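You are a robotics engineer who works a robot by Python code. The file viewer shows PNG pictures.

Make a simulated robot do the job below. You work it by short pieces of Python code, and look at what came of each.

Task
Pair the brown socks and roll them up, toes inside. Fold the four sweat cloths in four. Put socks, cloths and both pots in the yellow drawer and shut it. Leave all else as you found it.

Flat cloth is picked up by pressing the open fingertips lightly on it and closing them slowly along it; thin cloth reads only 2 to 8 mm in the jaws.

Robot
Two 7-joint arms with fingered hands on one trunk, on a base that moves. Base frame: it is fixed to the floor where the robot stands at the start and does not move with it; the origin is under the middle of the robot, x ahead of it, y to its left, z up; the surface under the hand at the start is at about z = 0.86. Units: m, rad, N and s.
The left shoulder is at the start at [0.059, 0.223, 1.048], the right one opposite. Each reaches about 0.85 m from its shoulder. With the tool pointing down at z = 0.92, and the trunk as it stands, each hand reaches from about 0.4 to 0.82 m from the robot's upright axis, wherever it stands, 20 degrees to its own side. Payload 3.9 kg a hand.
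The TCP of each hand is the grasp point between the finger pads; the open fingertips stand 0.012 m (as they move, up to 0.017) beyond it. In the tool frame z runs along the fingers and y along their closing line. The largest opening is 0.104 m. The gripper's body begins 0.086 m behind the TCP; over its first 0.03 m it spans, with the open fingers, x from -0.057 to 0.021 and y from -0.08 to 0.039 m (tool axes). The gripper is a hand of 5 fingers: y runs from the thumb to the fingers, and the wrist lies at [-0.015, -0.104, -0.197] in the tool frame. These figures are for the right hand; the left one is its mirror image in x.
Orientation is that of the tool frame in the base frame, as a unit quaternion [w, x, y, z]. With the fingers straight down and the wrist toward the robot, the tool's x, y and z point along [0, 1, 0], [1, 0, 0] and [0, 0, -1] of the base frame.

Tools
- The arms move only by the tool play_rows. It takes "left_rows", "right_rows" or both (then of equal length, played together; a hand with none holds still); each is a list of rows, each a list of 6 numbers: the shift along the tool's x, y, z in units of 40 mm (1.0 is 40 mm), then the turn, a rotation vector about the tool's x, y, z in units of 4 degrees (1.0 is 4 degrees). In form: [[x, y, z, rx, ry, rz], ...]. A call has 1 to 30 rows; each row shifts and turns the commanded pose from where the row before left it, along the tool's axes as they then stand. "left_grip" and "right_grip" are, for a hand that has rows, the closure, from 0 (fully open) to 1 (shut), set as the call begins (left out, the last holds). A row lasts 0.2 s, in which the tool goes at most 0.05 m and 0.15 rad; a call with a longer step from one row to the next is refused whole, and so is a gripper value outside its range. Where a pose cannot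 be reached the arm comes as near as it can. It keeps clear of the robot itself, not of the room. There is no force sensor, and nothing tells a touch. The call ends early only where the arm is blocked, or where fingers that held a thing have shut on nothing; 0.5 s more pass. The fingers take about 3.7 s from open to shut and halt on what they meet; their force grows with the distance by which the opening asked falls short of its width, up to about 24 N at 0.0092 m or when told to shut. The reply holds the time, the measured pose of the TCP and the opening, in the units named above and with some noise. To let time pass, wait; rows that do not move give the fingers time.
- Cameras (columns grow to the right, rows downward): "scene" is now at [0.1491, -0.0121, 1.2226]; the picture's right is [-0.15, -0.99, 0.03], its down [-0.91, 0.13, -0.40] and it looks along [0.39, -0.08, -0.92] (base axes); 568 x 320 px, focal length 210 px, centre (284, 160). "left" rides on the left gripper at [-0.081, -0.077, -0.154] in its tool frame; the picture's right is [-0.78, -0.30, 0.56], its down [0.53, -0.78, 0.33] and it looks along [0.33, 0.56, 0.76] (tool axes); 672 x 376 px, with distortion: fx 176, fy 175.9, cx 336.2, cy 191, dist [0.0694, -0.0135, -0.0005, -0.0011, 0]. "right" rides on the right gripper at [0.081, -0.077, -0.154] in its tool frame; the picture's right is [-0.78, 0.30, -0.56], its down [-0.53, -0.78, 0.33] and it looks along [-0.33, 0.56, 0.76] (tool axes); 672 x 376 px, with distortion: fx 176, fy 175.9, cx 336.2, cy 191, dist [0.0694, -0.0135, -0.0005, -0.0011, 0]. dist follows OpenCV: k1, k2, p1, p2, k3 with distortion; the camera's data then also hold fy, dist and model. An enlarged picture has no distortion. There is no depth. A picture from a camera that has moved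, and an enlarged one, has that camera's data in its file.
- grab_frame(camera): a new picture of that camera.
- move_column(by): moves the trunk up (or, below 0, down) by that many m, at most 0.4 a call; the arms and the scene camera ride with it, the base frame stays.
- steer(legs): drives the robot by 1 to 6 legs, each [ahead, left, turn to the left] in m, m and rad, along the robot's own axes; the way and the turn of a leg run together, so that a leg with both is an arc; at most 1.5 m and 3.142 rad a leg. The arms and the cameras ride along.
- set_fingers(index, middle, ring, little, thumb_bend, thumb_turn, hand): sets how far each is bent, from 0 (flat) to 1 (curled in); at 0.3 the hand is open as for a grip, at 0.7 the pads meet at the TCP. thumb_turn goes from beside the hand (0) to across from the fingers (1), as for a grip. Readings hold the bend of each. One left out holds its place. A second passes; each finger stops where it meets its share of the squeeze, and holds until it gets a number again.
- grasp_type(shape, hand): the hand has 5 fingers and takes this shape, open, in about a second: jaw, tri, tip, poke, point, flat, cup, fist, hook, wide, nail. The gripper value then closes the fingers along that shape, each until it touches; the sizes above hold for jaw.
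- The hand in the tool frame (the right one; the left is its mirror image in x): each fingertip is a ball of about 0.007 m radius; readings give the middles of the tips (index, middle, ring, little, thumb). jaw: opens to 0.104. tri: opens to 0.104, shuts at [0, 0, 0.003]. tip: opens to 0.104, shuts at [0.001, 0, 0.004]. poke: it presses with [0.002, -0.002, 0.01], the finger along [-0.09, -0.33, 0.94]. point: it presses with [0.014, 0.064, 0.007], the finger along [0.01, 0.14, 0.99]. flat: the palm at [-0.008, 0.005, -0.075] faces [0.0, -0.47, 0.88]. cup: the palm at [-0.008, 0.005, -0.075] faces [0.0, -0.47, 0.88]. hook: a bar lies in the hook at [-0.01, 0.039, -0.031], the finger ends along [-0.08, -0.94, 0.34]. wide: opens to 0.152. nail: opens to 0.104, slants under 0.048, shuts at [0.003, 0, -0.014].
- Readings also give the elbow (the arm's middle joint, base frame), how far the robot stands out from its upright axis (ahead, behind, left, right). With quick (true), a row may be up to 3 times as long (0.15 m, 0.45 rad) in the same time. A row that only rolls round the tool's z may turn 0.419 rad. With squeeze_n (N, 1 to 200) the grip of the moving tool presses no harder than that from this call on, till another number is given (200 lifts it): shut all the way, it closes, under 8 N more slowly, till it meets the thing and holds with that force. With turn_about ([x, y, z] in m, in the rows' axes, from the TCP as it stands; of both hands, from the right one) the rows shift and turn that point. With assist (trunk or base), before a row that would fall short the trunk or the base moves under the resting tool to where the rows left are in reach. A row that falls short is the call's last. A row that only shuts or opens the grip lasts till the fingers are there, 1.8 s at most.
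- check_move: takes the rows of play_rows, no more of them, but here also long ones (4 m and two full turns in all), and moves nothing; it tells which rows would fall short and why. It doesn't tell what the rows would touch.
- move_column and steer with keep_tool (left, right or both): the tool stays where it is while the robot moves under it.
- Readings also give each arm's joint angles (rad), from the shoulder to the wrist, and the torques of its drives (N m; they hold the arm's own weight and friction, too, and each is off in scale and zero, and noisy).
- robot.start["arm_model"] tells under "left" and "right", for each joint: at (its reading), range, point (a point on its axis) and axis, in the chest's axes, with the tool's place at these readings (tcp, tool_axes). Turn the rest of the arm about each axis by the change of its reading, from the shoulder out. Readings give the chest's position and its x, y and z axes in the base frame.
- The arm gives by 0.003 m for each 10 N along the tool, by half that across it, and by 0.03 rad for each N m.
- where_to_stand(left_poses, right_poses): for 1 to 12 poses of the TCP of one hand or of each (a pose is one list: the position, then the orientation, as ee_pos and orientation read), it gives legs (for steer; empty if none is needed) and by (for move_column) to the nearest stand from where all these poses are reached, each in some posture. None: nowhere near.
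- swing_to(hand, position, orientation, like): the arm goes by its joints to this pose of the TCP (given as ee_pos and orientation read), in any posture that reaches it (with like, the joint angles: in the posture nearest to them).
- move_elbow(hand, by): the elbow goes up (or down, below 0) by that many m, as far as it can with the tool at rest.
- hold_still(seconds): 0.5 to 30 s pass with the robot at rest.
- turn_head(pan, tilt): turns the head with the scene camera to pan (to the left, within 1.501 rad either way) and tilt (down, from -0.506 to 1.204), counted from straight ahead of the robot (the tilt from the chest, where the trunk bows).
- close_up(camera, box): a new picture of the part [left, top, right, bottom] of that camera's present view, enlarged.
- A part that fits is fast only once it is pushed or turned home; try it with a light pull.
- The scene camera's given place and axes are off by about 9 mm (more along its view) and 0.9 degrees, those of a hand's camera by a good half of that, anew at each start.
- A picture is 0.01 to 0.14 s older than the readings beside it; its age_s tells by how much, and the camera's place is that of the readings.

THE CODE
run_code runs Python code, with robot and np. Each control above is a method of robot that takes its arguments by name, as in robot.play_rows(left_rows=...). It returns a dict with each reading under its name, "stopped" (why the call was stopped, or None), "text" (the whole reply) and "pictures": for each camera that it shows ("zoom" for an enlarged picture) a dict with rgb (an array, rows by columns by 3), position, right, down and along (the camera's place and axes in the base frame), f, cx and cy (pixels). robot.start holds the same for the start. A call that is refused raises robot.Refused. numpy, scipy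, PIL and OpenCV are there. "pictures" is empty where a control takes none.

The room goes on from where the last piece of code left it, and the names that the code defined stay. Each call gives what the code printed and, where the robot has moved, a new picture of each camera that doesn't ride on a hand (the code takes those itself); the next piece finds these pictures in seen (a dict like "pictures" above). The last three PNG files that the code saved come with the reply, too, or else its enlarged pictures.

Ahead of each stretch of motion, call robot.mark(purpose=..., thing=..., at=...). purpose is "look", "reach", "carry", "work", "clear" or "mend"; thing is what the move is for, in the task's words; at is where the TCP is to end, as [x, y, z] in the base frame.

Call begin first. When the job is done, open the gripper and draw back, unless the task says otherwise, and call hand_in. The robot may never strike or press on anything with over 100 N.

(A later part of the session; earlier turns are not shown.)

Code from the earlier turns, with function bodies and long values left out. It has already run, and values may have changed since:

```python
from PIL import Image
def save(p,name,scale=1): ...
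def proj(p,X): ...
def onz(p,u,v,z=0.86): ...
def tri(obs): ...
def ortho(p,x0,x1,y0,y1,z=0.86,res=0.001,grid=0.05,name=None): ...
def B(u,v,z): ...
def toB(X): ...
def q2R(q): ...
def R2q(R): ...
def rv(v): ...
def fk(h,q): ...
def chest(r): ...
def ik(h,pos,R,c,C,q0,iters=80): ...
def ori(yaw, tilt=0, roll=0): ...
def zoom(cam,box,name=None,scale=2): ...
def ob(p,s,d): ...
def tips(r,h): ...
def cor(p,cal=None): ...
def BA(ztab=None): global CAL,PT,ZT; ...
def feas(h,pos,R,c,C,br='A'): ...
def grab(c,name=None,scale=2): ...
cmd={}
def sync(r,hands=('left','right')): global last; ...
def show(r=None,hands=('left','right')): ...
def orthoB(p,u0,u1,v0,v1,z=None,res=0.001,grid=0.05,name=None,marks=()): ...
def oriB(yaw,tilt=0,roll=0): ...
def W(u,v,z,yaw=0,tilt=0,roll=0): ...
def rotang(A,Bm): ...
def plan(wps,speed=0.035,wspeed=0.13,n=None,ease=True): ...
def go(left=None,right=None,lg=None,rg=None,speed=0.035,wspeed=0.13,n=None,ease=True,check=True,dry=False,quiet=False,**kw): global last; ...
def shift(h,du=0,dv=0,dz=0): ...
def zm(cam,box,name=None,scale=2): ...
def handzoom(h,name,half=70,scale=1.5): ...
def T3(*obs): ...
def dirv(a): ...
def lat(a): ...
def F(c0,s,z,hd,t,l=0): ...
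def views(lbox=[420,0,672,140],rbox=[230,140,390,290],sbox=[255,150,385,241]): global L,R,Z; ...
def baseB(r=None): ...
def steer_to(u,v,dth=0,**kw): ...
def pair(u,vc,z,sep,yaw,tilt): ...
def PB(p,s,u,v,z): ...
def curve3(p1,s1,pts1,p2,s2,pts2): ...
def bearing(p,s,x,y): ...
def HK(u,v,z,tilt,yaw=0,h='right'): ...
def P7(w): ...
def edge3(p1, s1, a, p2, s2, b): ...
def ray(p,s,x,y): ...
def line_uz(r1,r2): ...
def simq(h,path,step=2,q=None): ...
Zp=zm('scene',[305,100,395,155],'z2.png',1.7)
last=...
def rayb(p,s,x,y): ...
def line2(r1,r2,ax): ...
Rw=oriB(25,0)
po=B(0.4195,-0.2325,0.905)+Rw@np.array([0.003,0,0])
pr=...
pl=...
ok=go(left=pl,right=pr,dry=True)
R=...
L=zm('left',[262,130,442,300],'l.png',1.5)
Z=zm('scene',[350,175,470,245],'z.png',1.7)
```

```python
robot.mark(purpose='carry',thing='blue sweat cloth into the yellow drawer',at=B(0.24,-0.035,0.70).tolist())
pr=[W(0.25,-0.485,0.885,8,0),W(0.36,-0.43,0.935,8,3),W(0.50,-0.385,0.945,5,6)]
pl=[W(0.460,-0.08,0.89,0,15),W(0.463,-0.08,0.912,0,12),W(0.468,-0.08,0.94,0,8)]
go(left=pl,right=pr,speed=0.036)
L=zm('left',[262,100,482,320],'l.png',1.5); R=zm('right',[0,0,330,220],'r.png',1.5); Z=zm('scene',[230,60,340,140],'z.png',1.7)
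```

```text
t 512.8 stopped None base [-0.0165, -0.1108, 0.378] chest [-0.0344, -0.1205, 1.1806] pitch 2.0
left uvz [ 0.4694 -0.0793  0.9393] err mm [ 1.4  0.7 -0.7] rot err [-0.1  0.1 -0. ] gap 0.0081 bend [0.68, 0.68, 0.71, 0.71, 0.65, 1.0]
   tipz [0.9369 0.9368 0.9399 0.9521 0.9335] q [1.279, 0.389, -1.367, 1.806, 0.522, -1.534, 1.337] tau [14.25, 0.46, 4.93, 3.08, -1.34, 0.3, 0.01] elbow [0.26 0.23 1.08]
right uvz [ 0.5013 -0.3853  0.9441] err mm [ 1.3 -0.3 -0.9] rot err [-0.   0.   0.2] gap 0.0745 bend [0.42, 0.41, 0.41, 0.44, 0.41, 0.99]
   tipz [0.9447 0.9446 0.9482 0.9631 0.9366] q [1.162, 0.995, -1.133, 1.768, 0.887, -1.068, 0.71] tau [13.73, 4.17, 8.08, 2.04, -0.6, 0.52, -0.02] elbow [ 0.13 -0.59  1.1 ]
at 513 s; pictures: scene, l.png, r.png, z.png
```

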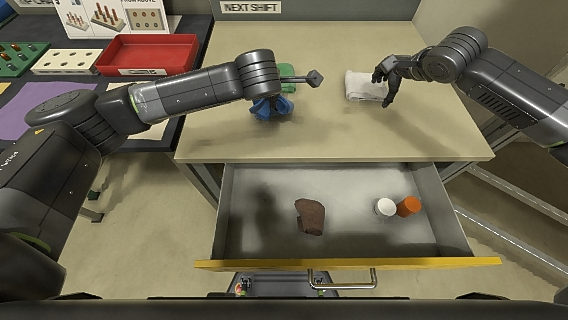

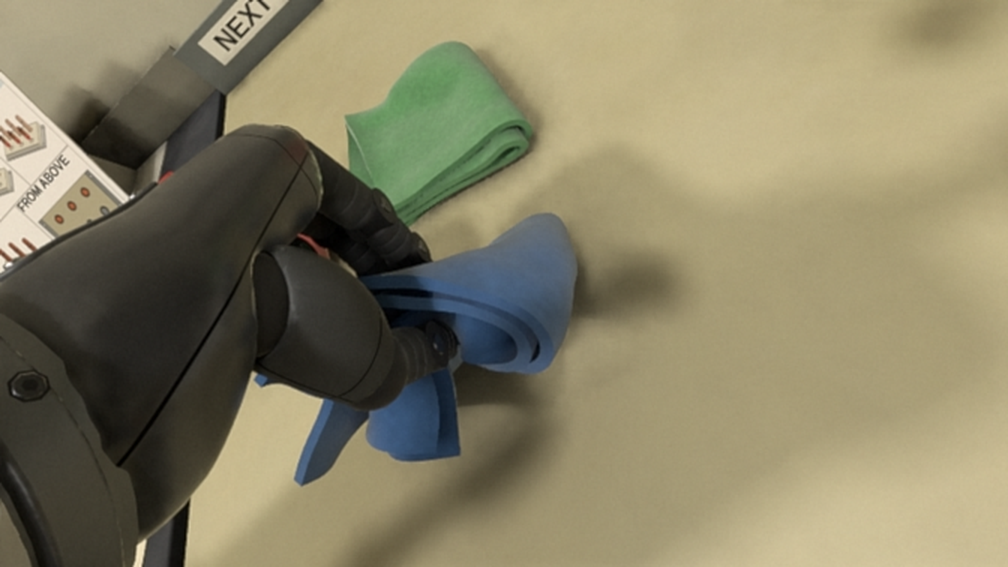

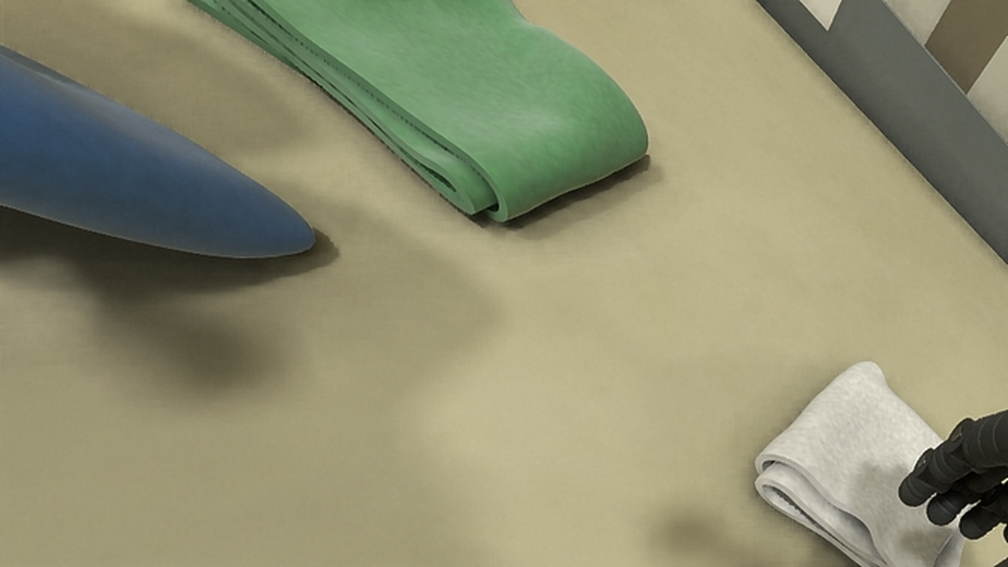

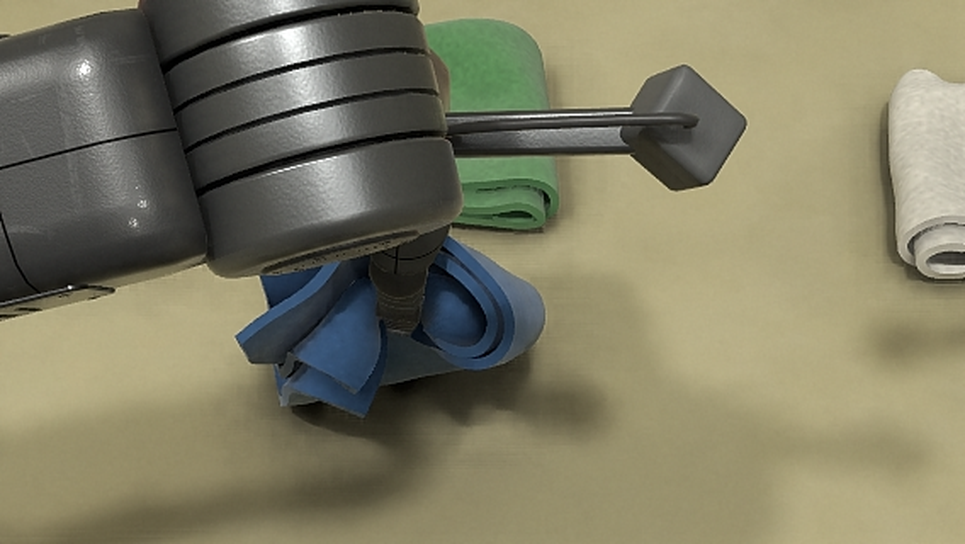

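```python
pl=[W(0.44,-0.075,0.975,0,4),W(0.33,-0.05,0.968,0,-3),W(0.255,-0.036,0.905,0,-6),W(0.24,-0.032,0.80,0,0)]
ok=go(left=pl,dry=True); simq('left',pl,2)
if ok:
    go(left=pl,speed=0.028)
    L=zm('left',[262,100,482,320],'l.png',1.5); R=grab('right','r.png',1.5); Z=zm('scene',[210,150,330,250],'z.png',1.7)
```

```text
CHECK 13 rows: every row is in reach
   0 0.0 [ 1.3   0.39 -1.35  1.82  0.57 -1.57  1.33] [[0.26, 0.23, 1.09], [0.33, -0.06, 1.14]]
   2 0.0 [ 1.32  0.42 -1.29  1.95  0.69 -1.7   1.35] [[0.26, 0.24, 1.1], [0.31, -0.06, 1.17]]
   4 0.0 [ 1.29  0.47 -1.27  2.16  0.77 -1.83  1.46] [[0.25, 0.25, 1.09], [0.25, -0.04, 1.17]]
   6 0.0 [ 1.22  0.5  -1.29  2.33  0.78 -1.92  1.58] [[0.24, 0.26, 1.07], [0.2, -0.03, 1.16]]
   8 0.0 [ 1.11  0.53 -1.42  2.42  0.64 -1.9   1.65] [[0.22, 0.27, 1.04], [0.17, -0.02, 1.11]]
   10 0.0 [ 1.    0.56 -1.6   2.39  0.35 -1.81  1.7 ] [[0.2, 0.28, 1.01], [0.15, -0.02, 1.04]]
   12 0.0 [ 0.93  0.57 -1.71  2.32  0.18 -1.74  1.73] [[0.19, 0.28, 1.0], [0.14, -0.02, 1.0]]
t 516.3 stopped None base [-0.0165, -0.1108, 0.378] chest [-0.0351, -0.1204, 1.1801] pitch 2.0
left uvz [ 0.2406 -0.031   0.7996] err mm [ 0.6  1.  -0.4] rot err [0.2 0.3 0. ] gap 0.0014 bend [0.67, 0.69, 0.71, 0.72, 0.66, 1.0]
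   tipz [0.7948 0.7954 0.8001 0.8123 0.7959] q [1.115, 0.534, -1.881, 2.327, 0.271, -1.702, 1.888] tau [9.54, 0.82, 3.5, 5.57, -1.27, -0.28, 0.01] elbow [0.22 0.27 1.04]
at 517 s; pictures: scene, l.png, r.png, z.png
```

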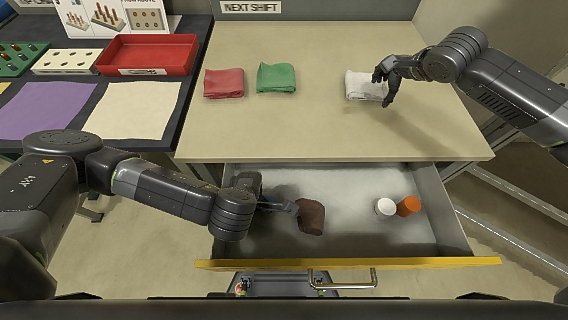

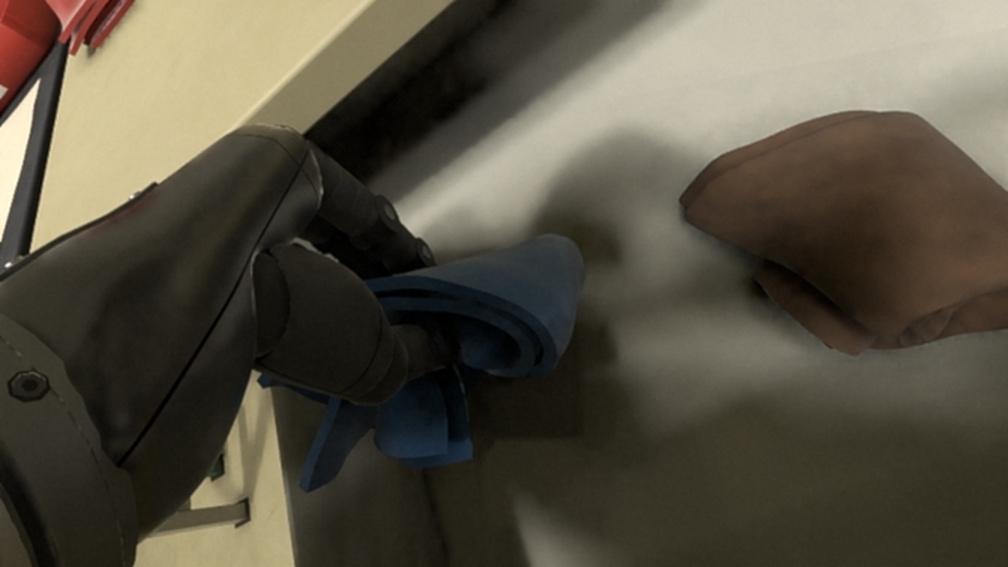

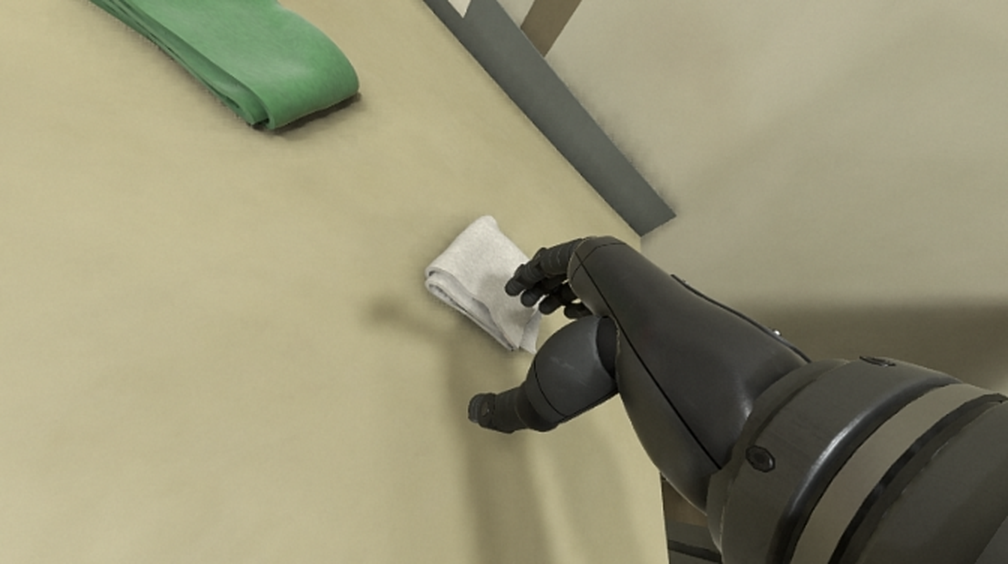

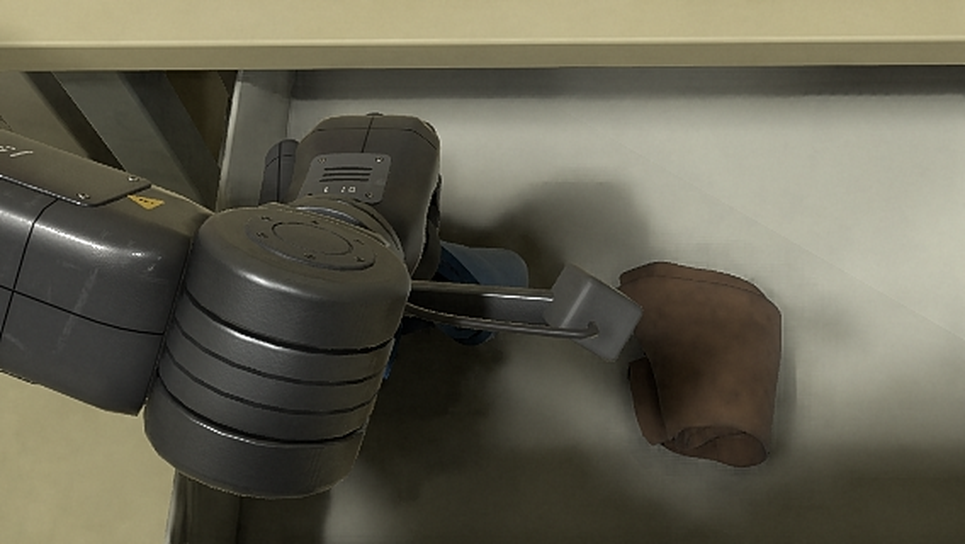

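```python
print(T3((L,1.5,562,240),(Z,1.7,524,262)),T3((L,1.5,535,376),(Z,1.7,480,344)))
L2=zm('left',[320,170,420,290],'l.png',1.5)
im=np.array(Image.open('l.png')).astype(float); Image.fromarray((255*(im/255)**0.55).astype(np.uint8)).save('l.png')
```

```text
(array([ 0.2528, -0.0886,  0.7631]), [0.0003, 0.0003]) (array([ 0.1907, -0.0694,  0.825 ]), [0.0013, 0.0013])
at 517 s; pictures: l.png
```

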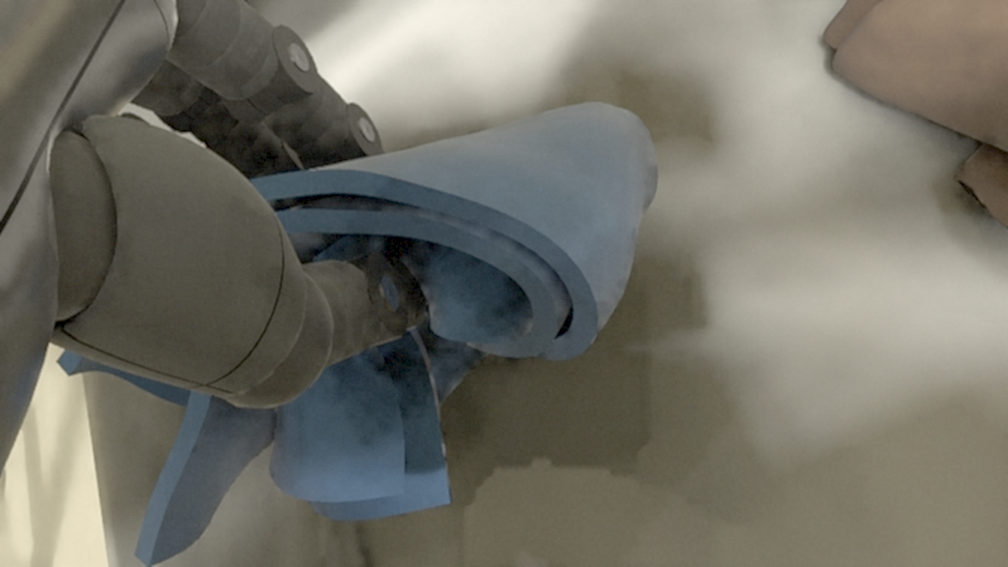

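```python
pl=[W(0.27,-0.032,0.775,0,8),W(0.263,-0.032,0.742,0,8),W(0.246,-0.032,0.711,0,6),W(0.239,-0.032,0.693,0,4)]
go(left=pl,speed=0.018)
def gam(n,g=0.6):
    im=np.array(Image.open(n)).astype(float); Image.fromarray((255*(im/255)**g).astype(np.uint8)).save(n)
L=zm('left',[280,130,460,310],'l0.png',1.5); gam('l0.png')
robot.mark(purpose='clear',thing='blue sweat cloth',at=B(0.225,-0.032,0.78).tolist())
go(left=W(0.232,-0.032,0.698,0,1),lg=0.0,n=12,ease=False)
L=zm('left',[280,130,460,310],'l.png',1.5); gam('l.png')
```

```text
t 519.4 stopped None base [-0.0165, -0.1108, 0.378] chest [-0.0356, -0.1208, 1.1805] pitch 1.9
left uvz [ 0.24   -0.032   0.6955] err mm [1.  0.  2.5] rot err [ 0.1 -0.1  0.1] gap 0.0014 bend [0.67, 0.69, 0.71, 0.72, 0.66, 1.0]
   tipz [0.6919 0.6918 0.6959 0.708  0.6908] q [0.937, 0.489, -2.028, 2.047, -0.035, -1.532, 1.983] tau [6.94, 1.55, 1.64, 4.42, -0.17, -0.06, -0.03] elbow [0.19 0.26 0.99]
t 522.4 stopped None base [-0.0165, -0.1108, 0.378] chest [-0.0353, -0.1205, 1.1804] pitch 1.9
left uvz [ 0.2319 -0.0315  0.6979] err mm [-0.1  0.5 -0.1] rot err [ 0.1 -0.1  0.1] gap 0.0967 bend [0.32, 0.31, 0.3, 0.31, 0.33, 0.97]
   tipz [0.6947 0.696  0.6986 0.7178 0.6955] q [0.953, 0.496, -2.021, 2.072, 0.028, -1.524, 1.974] tau [8.8, 1.1, 3.09, 5.65, -0.85, -0.14, 0.02] elbow [0.2  0.26 0.99]
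at 523 s; pictures: scene, l0.png, l.png
```

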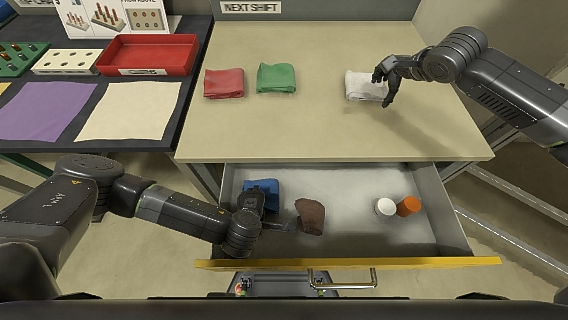

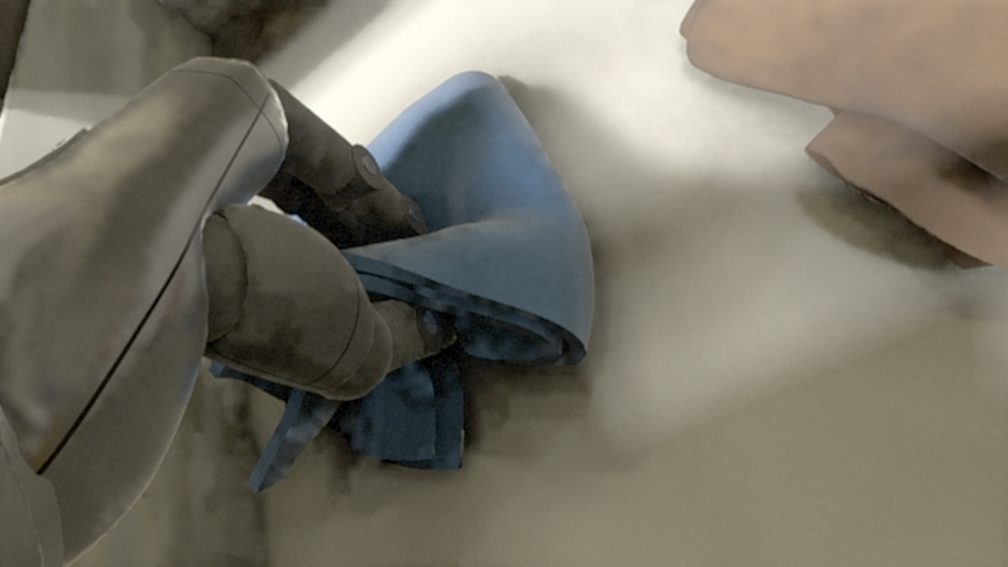

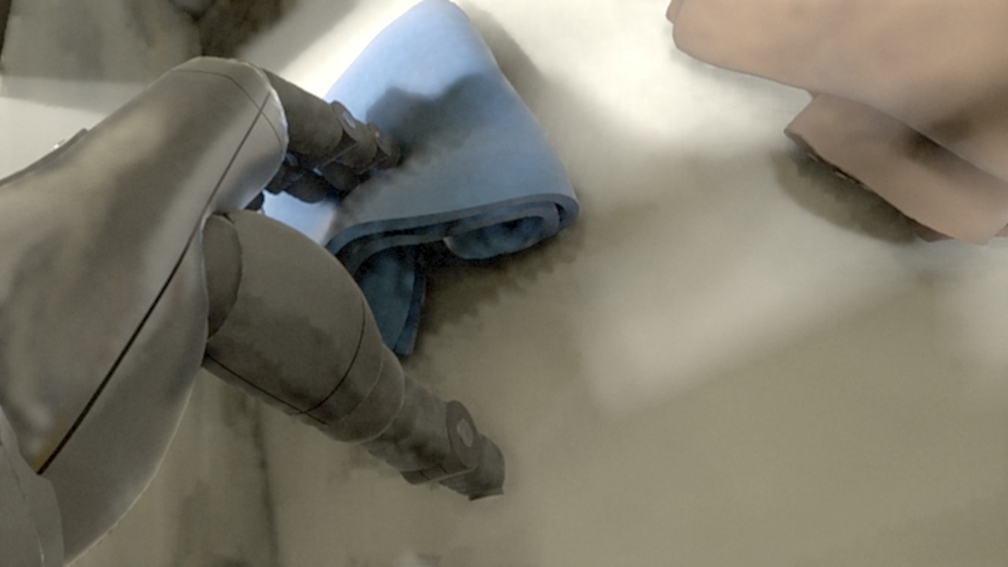

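```python
go(left=[W(0.228,-0.028,0.73,0,1),W(0.228,-0.005,0.80,-8,0)],speed=0.03)
L=zm('left',[320,120,480,260],'l.png',1.5); gam('l.png'); Z=zm('scene',[225,160,315,225],'z.png',1.7); gam('z.png',0.7)
```

```text
t 526.3 stopped None base [-0.0165, -0.1108, 0.378] chest [-0.0354, -0.1201, 1.1798] pitch 1.9
left uvz [ 0.2283 -0.0046  0.7999] err mm [ 0.3  0.4 -0.1] rot err [ 0.2 -0.1 -0.2] gap 0.103 bend [0.33, 0.3, 0.3, 0.31, 0.33, 0.97]
   tipz [0.7946 0.7958 0.7994 0.8187 0.7986] q [1.166, 0.674, -1.977, 2.412, 0.192, -1.55, 1.808] tau [9.86, 1.78, 3.74, 5.27, -1.21, -0.1, 0.0] elbow [0.21 0.31 1.06]
at 526 s; pictures: scene, l.png, z.png
```

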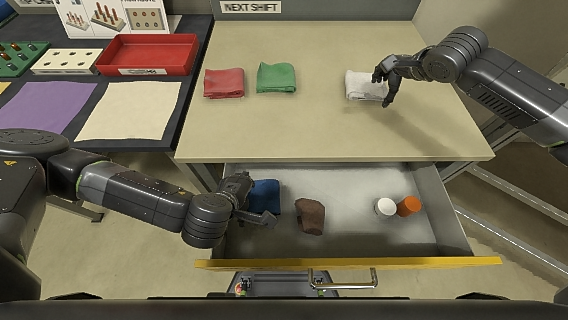

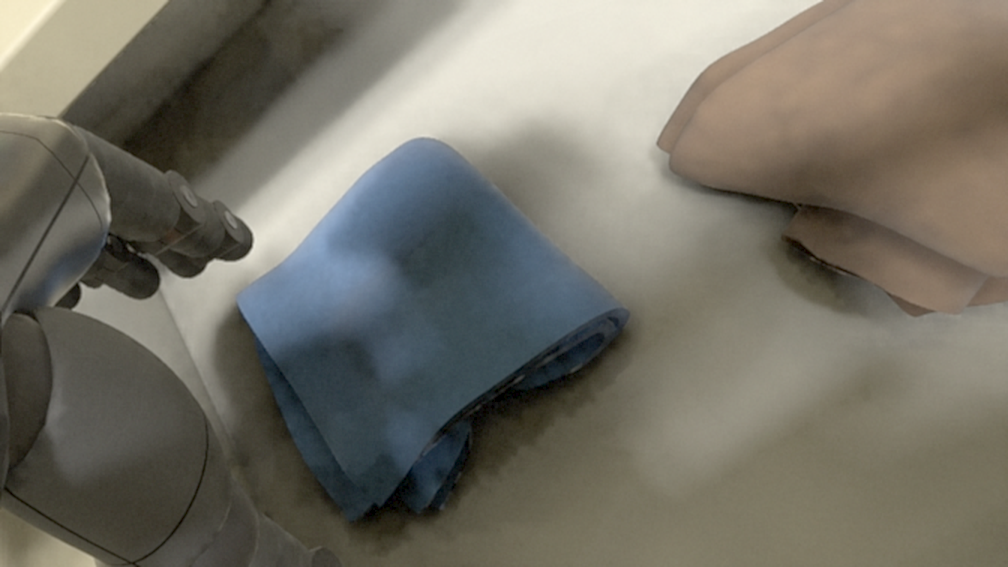

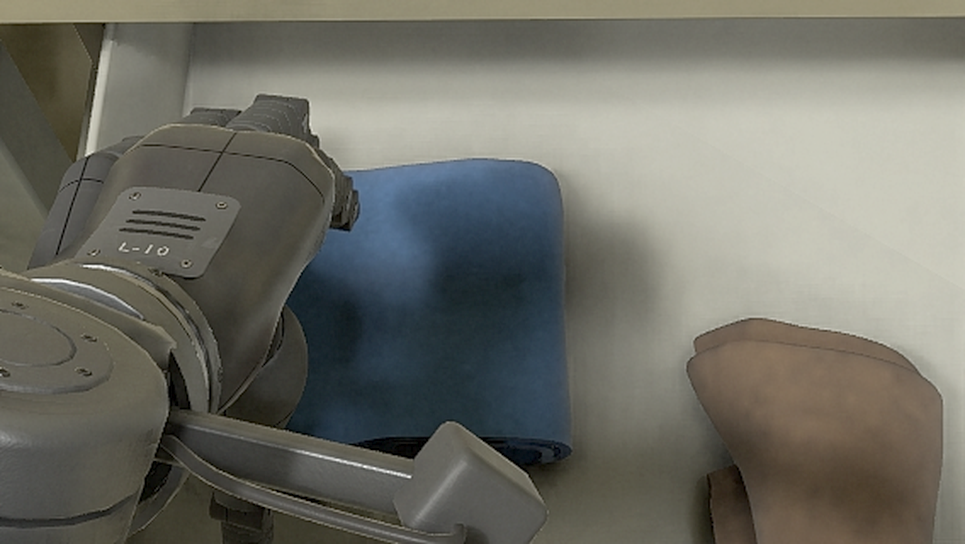

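```python
acc=[]
for i in range(6):
    p_=zm('left',[365,175,445,245]); acc.append(p_['rgb'].astype(float))
L2=p_; m=np.mean(acc,0); m=np.clip(m/np.percentile(m,90)*200,0,255)
Image.fromarray((255*(m/255)**0.6).astype(np.uint8)).resize((1008,567),Image.LANCZOS).save('l.png')
print([PB(L,1.5,x,y,z) for x,y,z in [(435,512,0.677),(470,425,0.677),(520,390,0.677),(625,325,0.685),(350,520,0.685),(420,140,0.69),(238,300,0.70)]])
```

```text
[array([0.214 , 0.0049, 0.677 ]), array([ 0.2332, -0.0258,  0.677 ]), array([ 0.2328, -0.0492,  0.677 ]), array([ 0.2269, -0.0924,  0.685 ]), array([0.2281, 0.0343, 0.685 ]), array([ 0.3458, -0.0843,  0.69  ]), array([0.3372, 0.0252, 0.7   ])]
at 526 s; pictures: l.png
```

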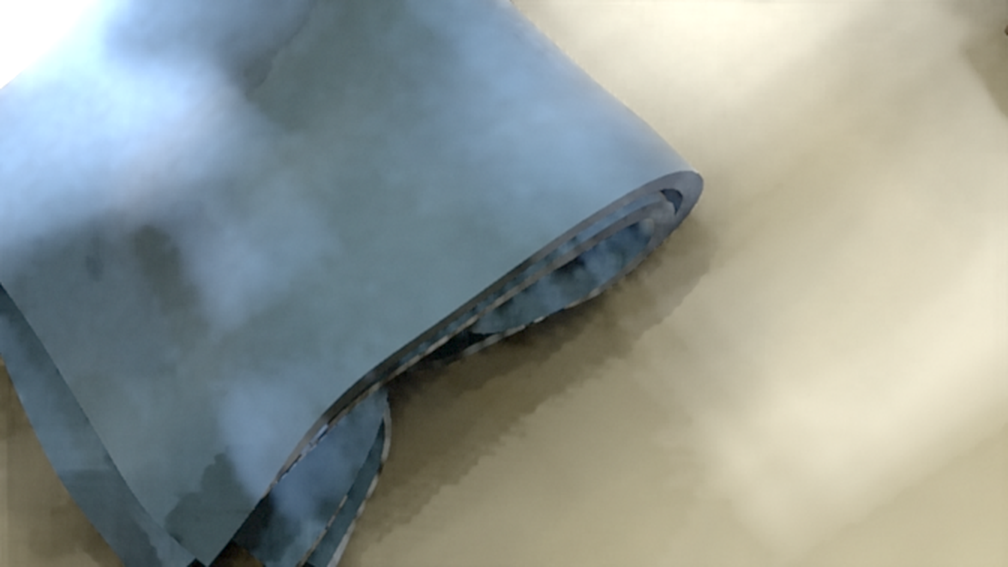

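```python
robot.mark(purpose='mend',thing='blue sweat cloth, tucked edge',at=B(0.255,-0.035,0.745).tolist())
go(left=[W(0.24,-0.03,0.745,-2,3),W(0.243,-0.034,0.715,0,4),W(0.244,-0.034,0.692,0,4)],lg=0.36,speed=0.02)
L0=zm('left',[280,130,460,310],'l0.png',1.5); gam('l0.png')
go(left=W(0.262,-0.034,0.692,0,7),lg=1.0,n=11,ease=False,squeeze_n=12)
go(left=[W(0.26,-0.034,0.72,0,7),W(0.255,-0.034,0.748,0,7)],speed=0.018)
L=zm('left',[280,130,460,310],'l.png',1.5); gam('l.png')
```

```text
t 528.4 stopped None base [-0.0165, -0.1108, 0.378] chest [-0.0355, -0.1207, 1.1802] pitch 1.9
left uvz [ 0.2444 -0.0337  0.6926] err mm [0.4 0.3 0.6] rot err [-0.2  0.1  0.2] gap 0.0661 bend [0.45, 0.45, 0.45, 0.45, 0.45, 0.99]
   tipz [0.6915 0.6916 0.6963 0.7088 0.6869] q [0.948, 0.476, -2.039, 2.03, -0.028, -1.525, 1.991] tau [7.88, 1.1, 2.79, 5.04, -0.88, -0.19, 0.0] elbow [0.2  0.26 0.99]
t 531.0 stopped None base [-0.0165, -0.1108, 0.378] chest [-0.0354, -0.1206, 1.1802] pitch 1.9
left uvz [ 0.2635 -0.0341  0.6939] err mm [ 1.5 -0.1  1.9] rot err [-0.1  0.1  0.1] gap 0.0034 bend [0.65, 0.67, 0.71, 0.72, 0.68, 1.0]
   tipz [0.6901 0.6907 0.6948 0.7066 0.6885] q [0.951, 0.473, -2.028, 1.995, -0.065, -1.515, 1.99] tau [7.54, 1.71, 2.09, 5.29, 0.04, 0.18, -0.09] elbow [0.2  0.26 0.99]
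t 532.9 stopped None base [-0.0165, -0.1109, 0.378] chest [-0.0349, -0.1204, 1.1795] pitch 2.0
left uvz [ 0.2552 -0.033   0.7473] err mm [ 0.2  1.  -0.7] rot err [0.4 0.2 0. ] gap 0.0034 bend [0.67, 0.68, 0.71, 0.72, 0.65, 1.0]
   tipz [0.7434 0.7447 0.7466 0.7597 0.7427] q [1.028, 0.501, -1.998, 2.175, 0.016, -1.639, 1.951] tau [9.5, 1.18, 3.42, 5.17, -1.35, -0.28, 0.02] elbow [0.21 0.26 1.01]
at 533 s; pictures: scene, l0.png, l.png
```

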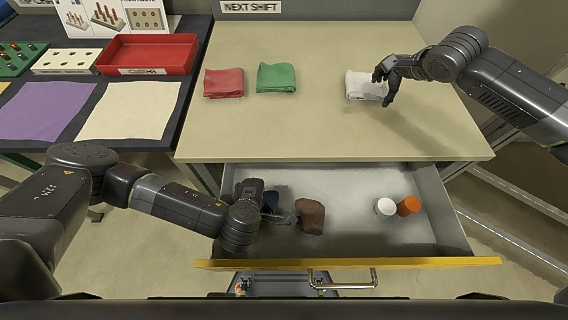

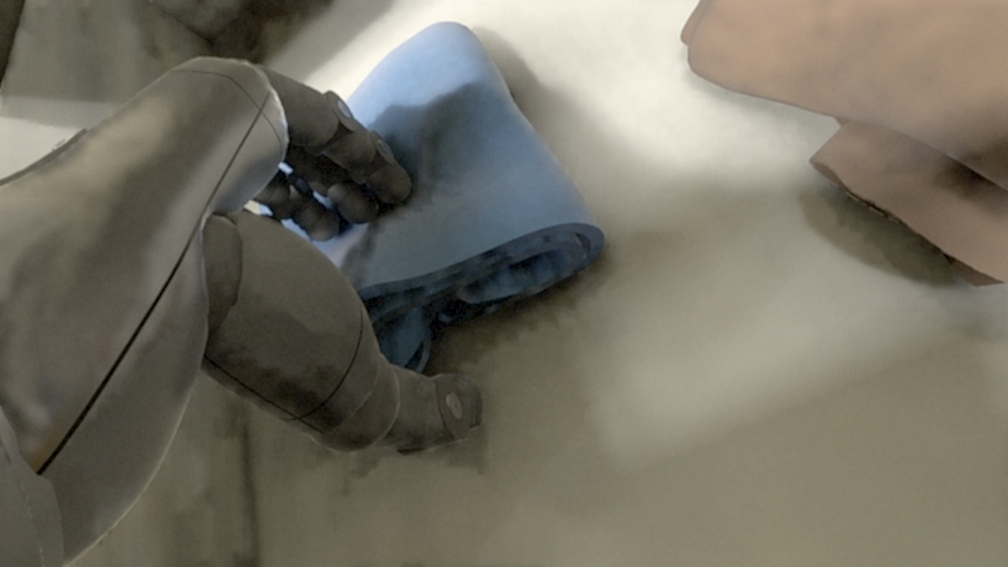

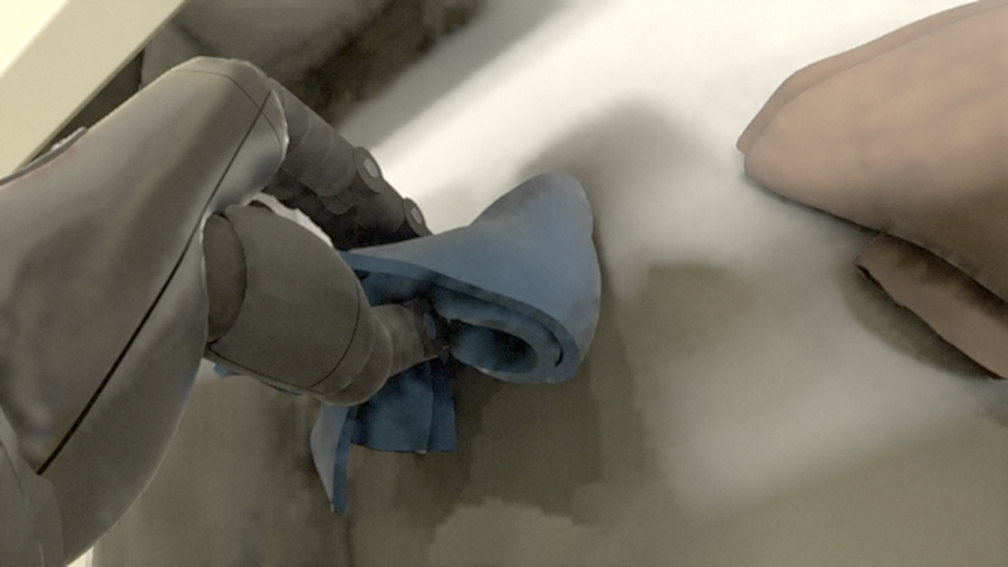

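```python
go(left=W(0.216,-0.034,0.746,0,4),lg=0.1,n=11,ease=False)
L=zm('left',[280,110,480,290],'l.png',1.5); gam('l.png'); Z=zm('scene',[225,160,315,225],'z.png',1.7); gam('z.png',0.7)
```

```text
t 535.6 stopped None base [-0.0165, -0.1108, 0.378] chest [-0.0352, -0.1205, 1.1797] pitch 2.0
left uvz [ 0.2167 -0.0336  0.7452] err mm [ 0.7  0.4 -0.8] rot err [-0.1 -0.1 -0. ] gap 0.0942 bend [0.34, 0.34, 0.34, 0.36, 0.33, 0.98]
   tipz [0.7448 0.7451 0.749  0.7647 0.7379] q [0.981, 0.49, -2.023, 2.236, 0.005, -1.703, 1.977] tau [8.92, 1.09, 3.52, 6.01, -1.21, -0.49, -0.03] elbow [0.2  0.26 1.  ]
at 536 s; pictures: scene, l.png, z.png
```

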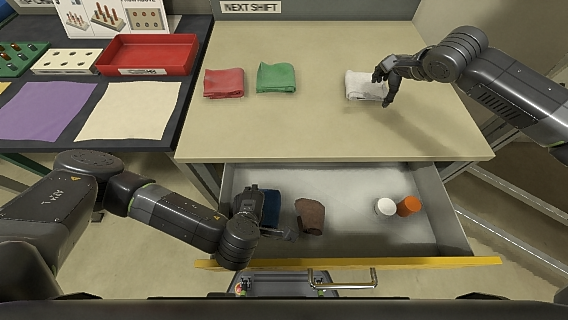

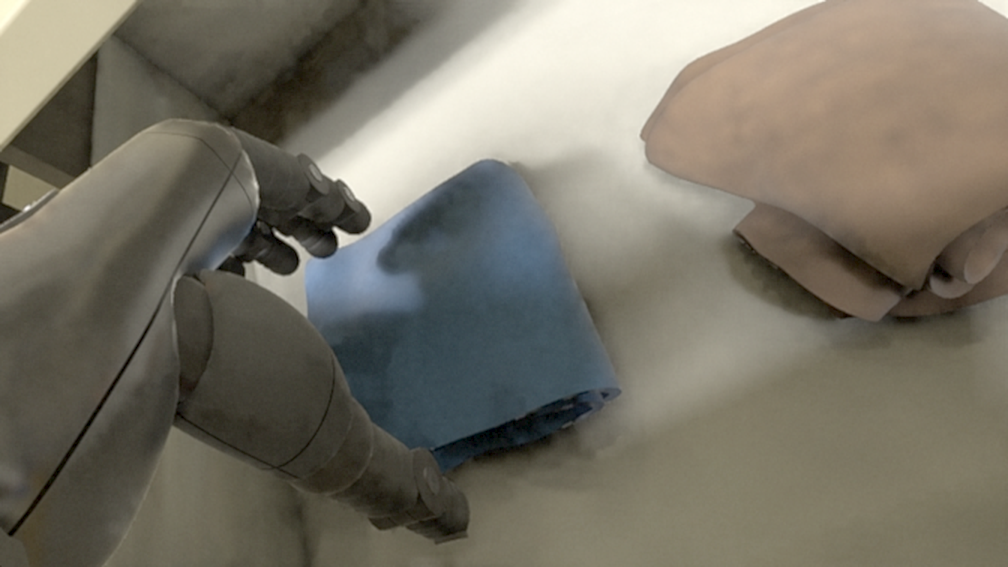

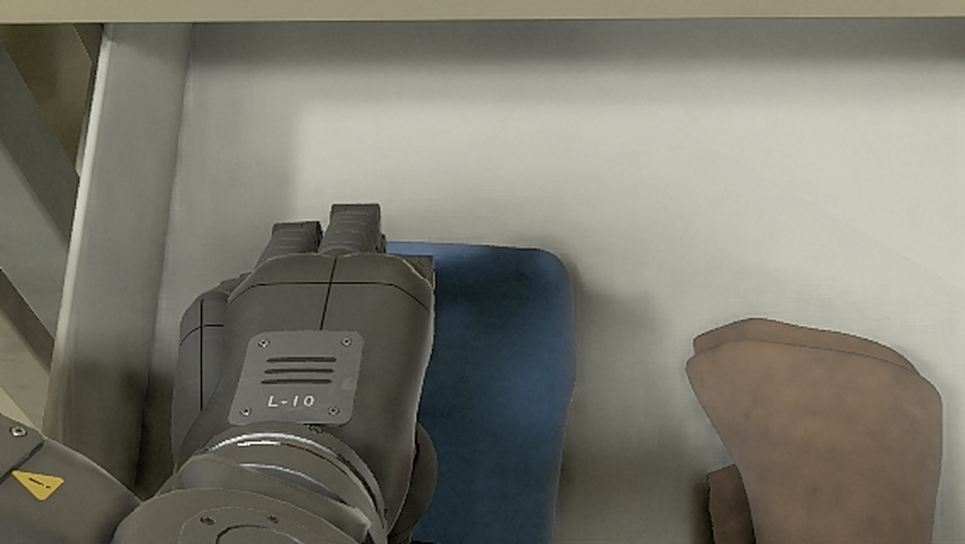

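```python
robot.mark(purpose='carry',thing='blue sweat cloth to the back of the yellow drawer',at=B(0.288,-0.034,0.698).tolist())
go(left=[W(0.217,-0.034,0.712,0,0),W(0.22,-0.034,0.6985,0,-2),W(0.235,-0.034,0.698,0,-2),W(0.286,-0.034,0.698,0,-1)],speed=0.016)
L0=zm('left',[280,110,480,290],'l0.png',1.5); gam('l0.png')
robot.mark(purpose='reach',thing='red and white sweat cloths',at=B(0.59,0.08,0.876).tolist())
pl=[W(0.278,-0.033,0.722,0,0),W(0.243,-0.025,0.78,0,-2),W(0.26,-0.01,0.885,0,-5),W(0.40,0.04,0.94,0,2),W(0.575,0.08,0.915,0,8)]
pr=[W(0.503,-0.385,0.945,5,6),W(0.51,-0.384,0.943,4,6),W(0.525,-0.382,0.94,3,7),W(0.545,-0.38,0.93,2,7),W(0.565,-0.378,0.915,0,8)]
ok=go(left=pl,right=pr,dry=True)
if ok:
    go(left=pl,right=pr,lg=0.44,rg=0.44,speed=0.036)
    L=zm('left',[262,130,442,300],'l.png',1.5); R=zm('right',[230,130,410,300],'r.png',1.5)
```

```text
t 538.7 stopped None base [-0.0165, -0.1108, 0.378] chest [-0.035, -0.1204, 1.1796] pitch 2.0
left uvz [ 0.2863 -0.0336  0.6975] err mm [ 0.3  0.4 -0.5] rot err [-0.1 -0.1  0. ] gap 0.0943 bend [0.34, 0.34, 0.34, 0.36, 0.33, 0.98]
   tipz [0.6923 0.6926 0.6966 0.7125 0.695 ] q [1.03, 0.497, -1.955, 1.958, 0.168, -1.379, 1.888] tau [10.06, 0.9, 3.7, 4.67, -1.22, -0.21, 0.04] elbow [0.21 0.26 1.01]
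CHECK 18 rows: every row is in reach
t 543.5 stopped None base [-0.0165, -0.1108, 0.378] chest [-0.0341, -0.1193, 1.1798] pitch 2.0
left uvz [0.5754 0.0802 0.9132] err mm [ 0.4  0.2 -1.8] rot err [0.1 0.1 0.1] gap 0.0584 bend [0.48, 0.48, 0.48, 0.48, 0.47, 1.0]
   tipz [0.9138 0.9145 0.9182 0.9282 0.9057] q [1.429, 0.67, -1.564, 1.508, 0.752, -1.002, 1.1] tau [16.08, 1.49, 5.45, 2.29, -0.99, 0.47, -0.01] elbow [0.23 0.31 1.13]
right uvz [ 0.5664 -0.379   0.9134] err mm [ 1.4 -1.  -1.6] rot err [-0.1  0.1 -0. ] gap 0.0581 bend [0.48, 0.47, 0.47, 0.48, 0.48, 1.0]
   tipz [0.9142 0.9145 0.919  0.9308 0.905 ] q [1.171, 0.819, -1.169, 1.504, 0.771, -0.991, 0.745] tau [16.32, 3.4, 8.4, 2.28, -0.49, 0.61, -0.07] elbow [ 0.17 -0.55  1.09]
at 544 s; pictures: scene, l0.png, l.png, r.png
```

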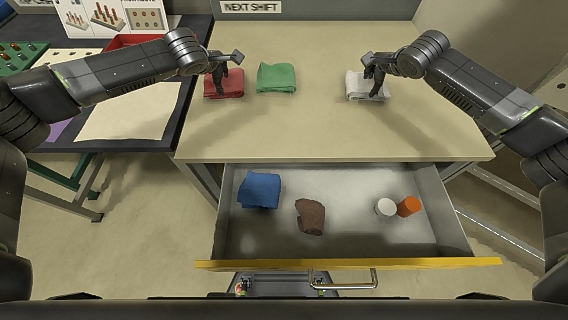

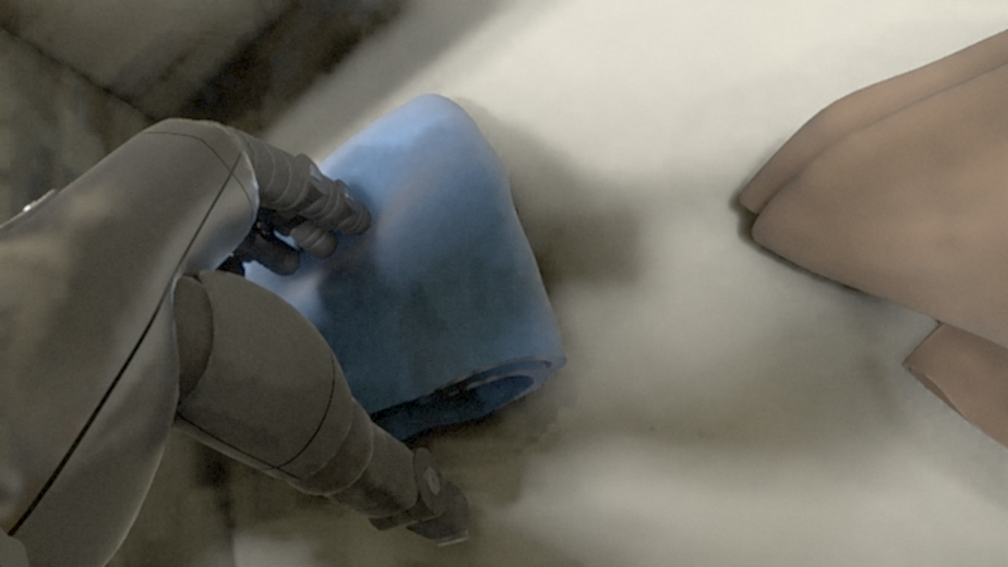

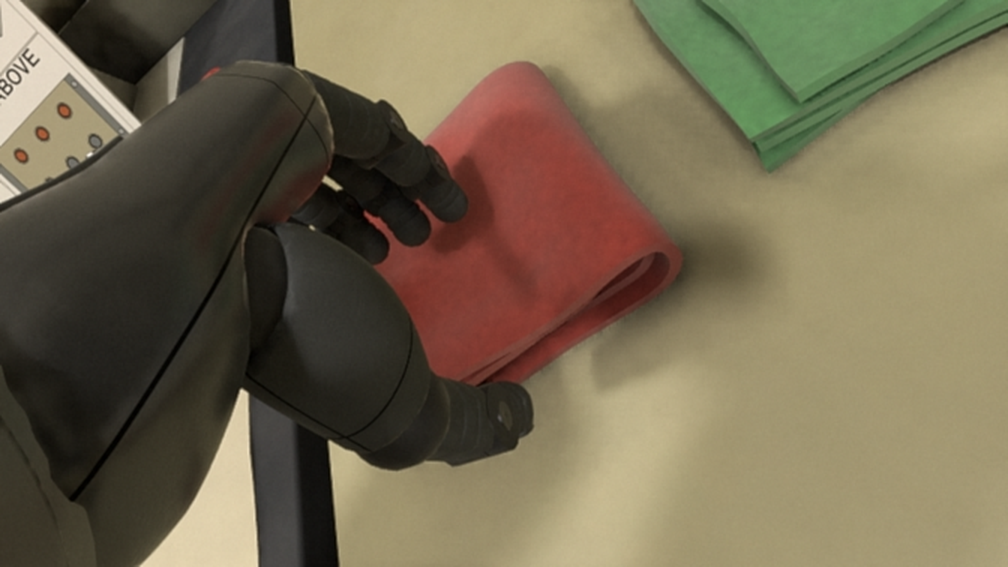

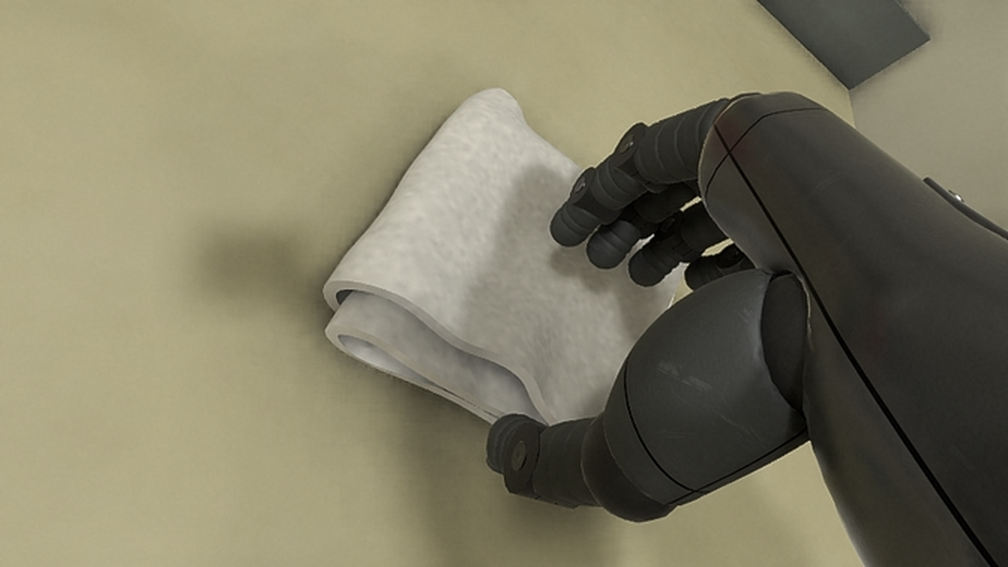

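```python
print('red',[PB(L,1.5,x,y,z) for x,y,z in [(525,380,0.863),(600,330,0.863),(680,265,0.873),(520,350,0.877)]])
print('white',[PB(R,1.5,x,y,z) for x,y,z in [(490,420,0.863),(420,387,0.863),(328,335,0.868),(480,352,0.885),(325,292,0.875)]])
print(toB(tips(last,'left')).round(4),toB(tips(last,'right')).round(4))
Z=zm('scene',[215,160,335,240],'z.png',1.7); gam('z.png',0.7); orthoB(Z,0.12,0.42,-0.30,0.10,0.685,0.0005,0.02,'o.png'); gam('o.png',0.7)
Zt=zm('scene',[190,55,400,110],'z2.png',2)
```

```text
red [array([0.566 , 0.0915, 0.863 ]), array([0.5692, 0.0577, 0.863 ]), array([0.5709, 0.0216, 0.873 ]), array([0.5702, 0.0835, 0.877 ])]
white [array([ 0.5514, -0.3903,  0.863 ]), array([ 0.5508, -0.3614,  0.863 ]), array([ 0.5504, -0.3253,  0.868 ]), array([ 0.5612, -0.369 ,  0.885 ]), array([ 0.5591, -0.3173,  0.875 ])]
[[0.6123 0.0739 0.9138]
 [0.6121 0.0918 0.9145]
 [0.6115 0.1082 0.9182]
 [0.6102 0.1215 0.9282]
 [0.5397 0.0804 0.9057]] [[ 0.6032 -0.3741  0.9142]
 [ 0.6028 -0.3903  0.9145]
 [ 0.6027 -0.4071  0.919 ]
 [ 0.6031 -0.4206  0.9308]
 [ 0.53   -0.3785  0.905 ]]
at 544 s; pictures: z.png, o.png, z2.png
```

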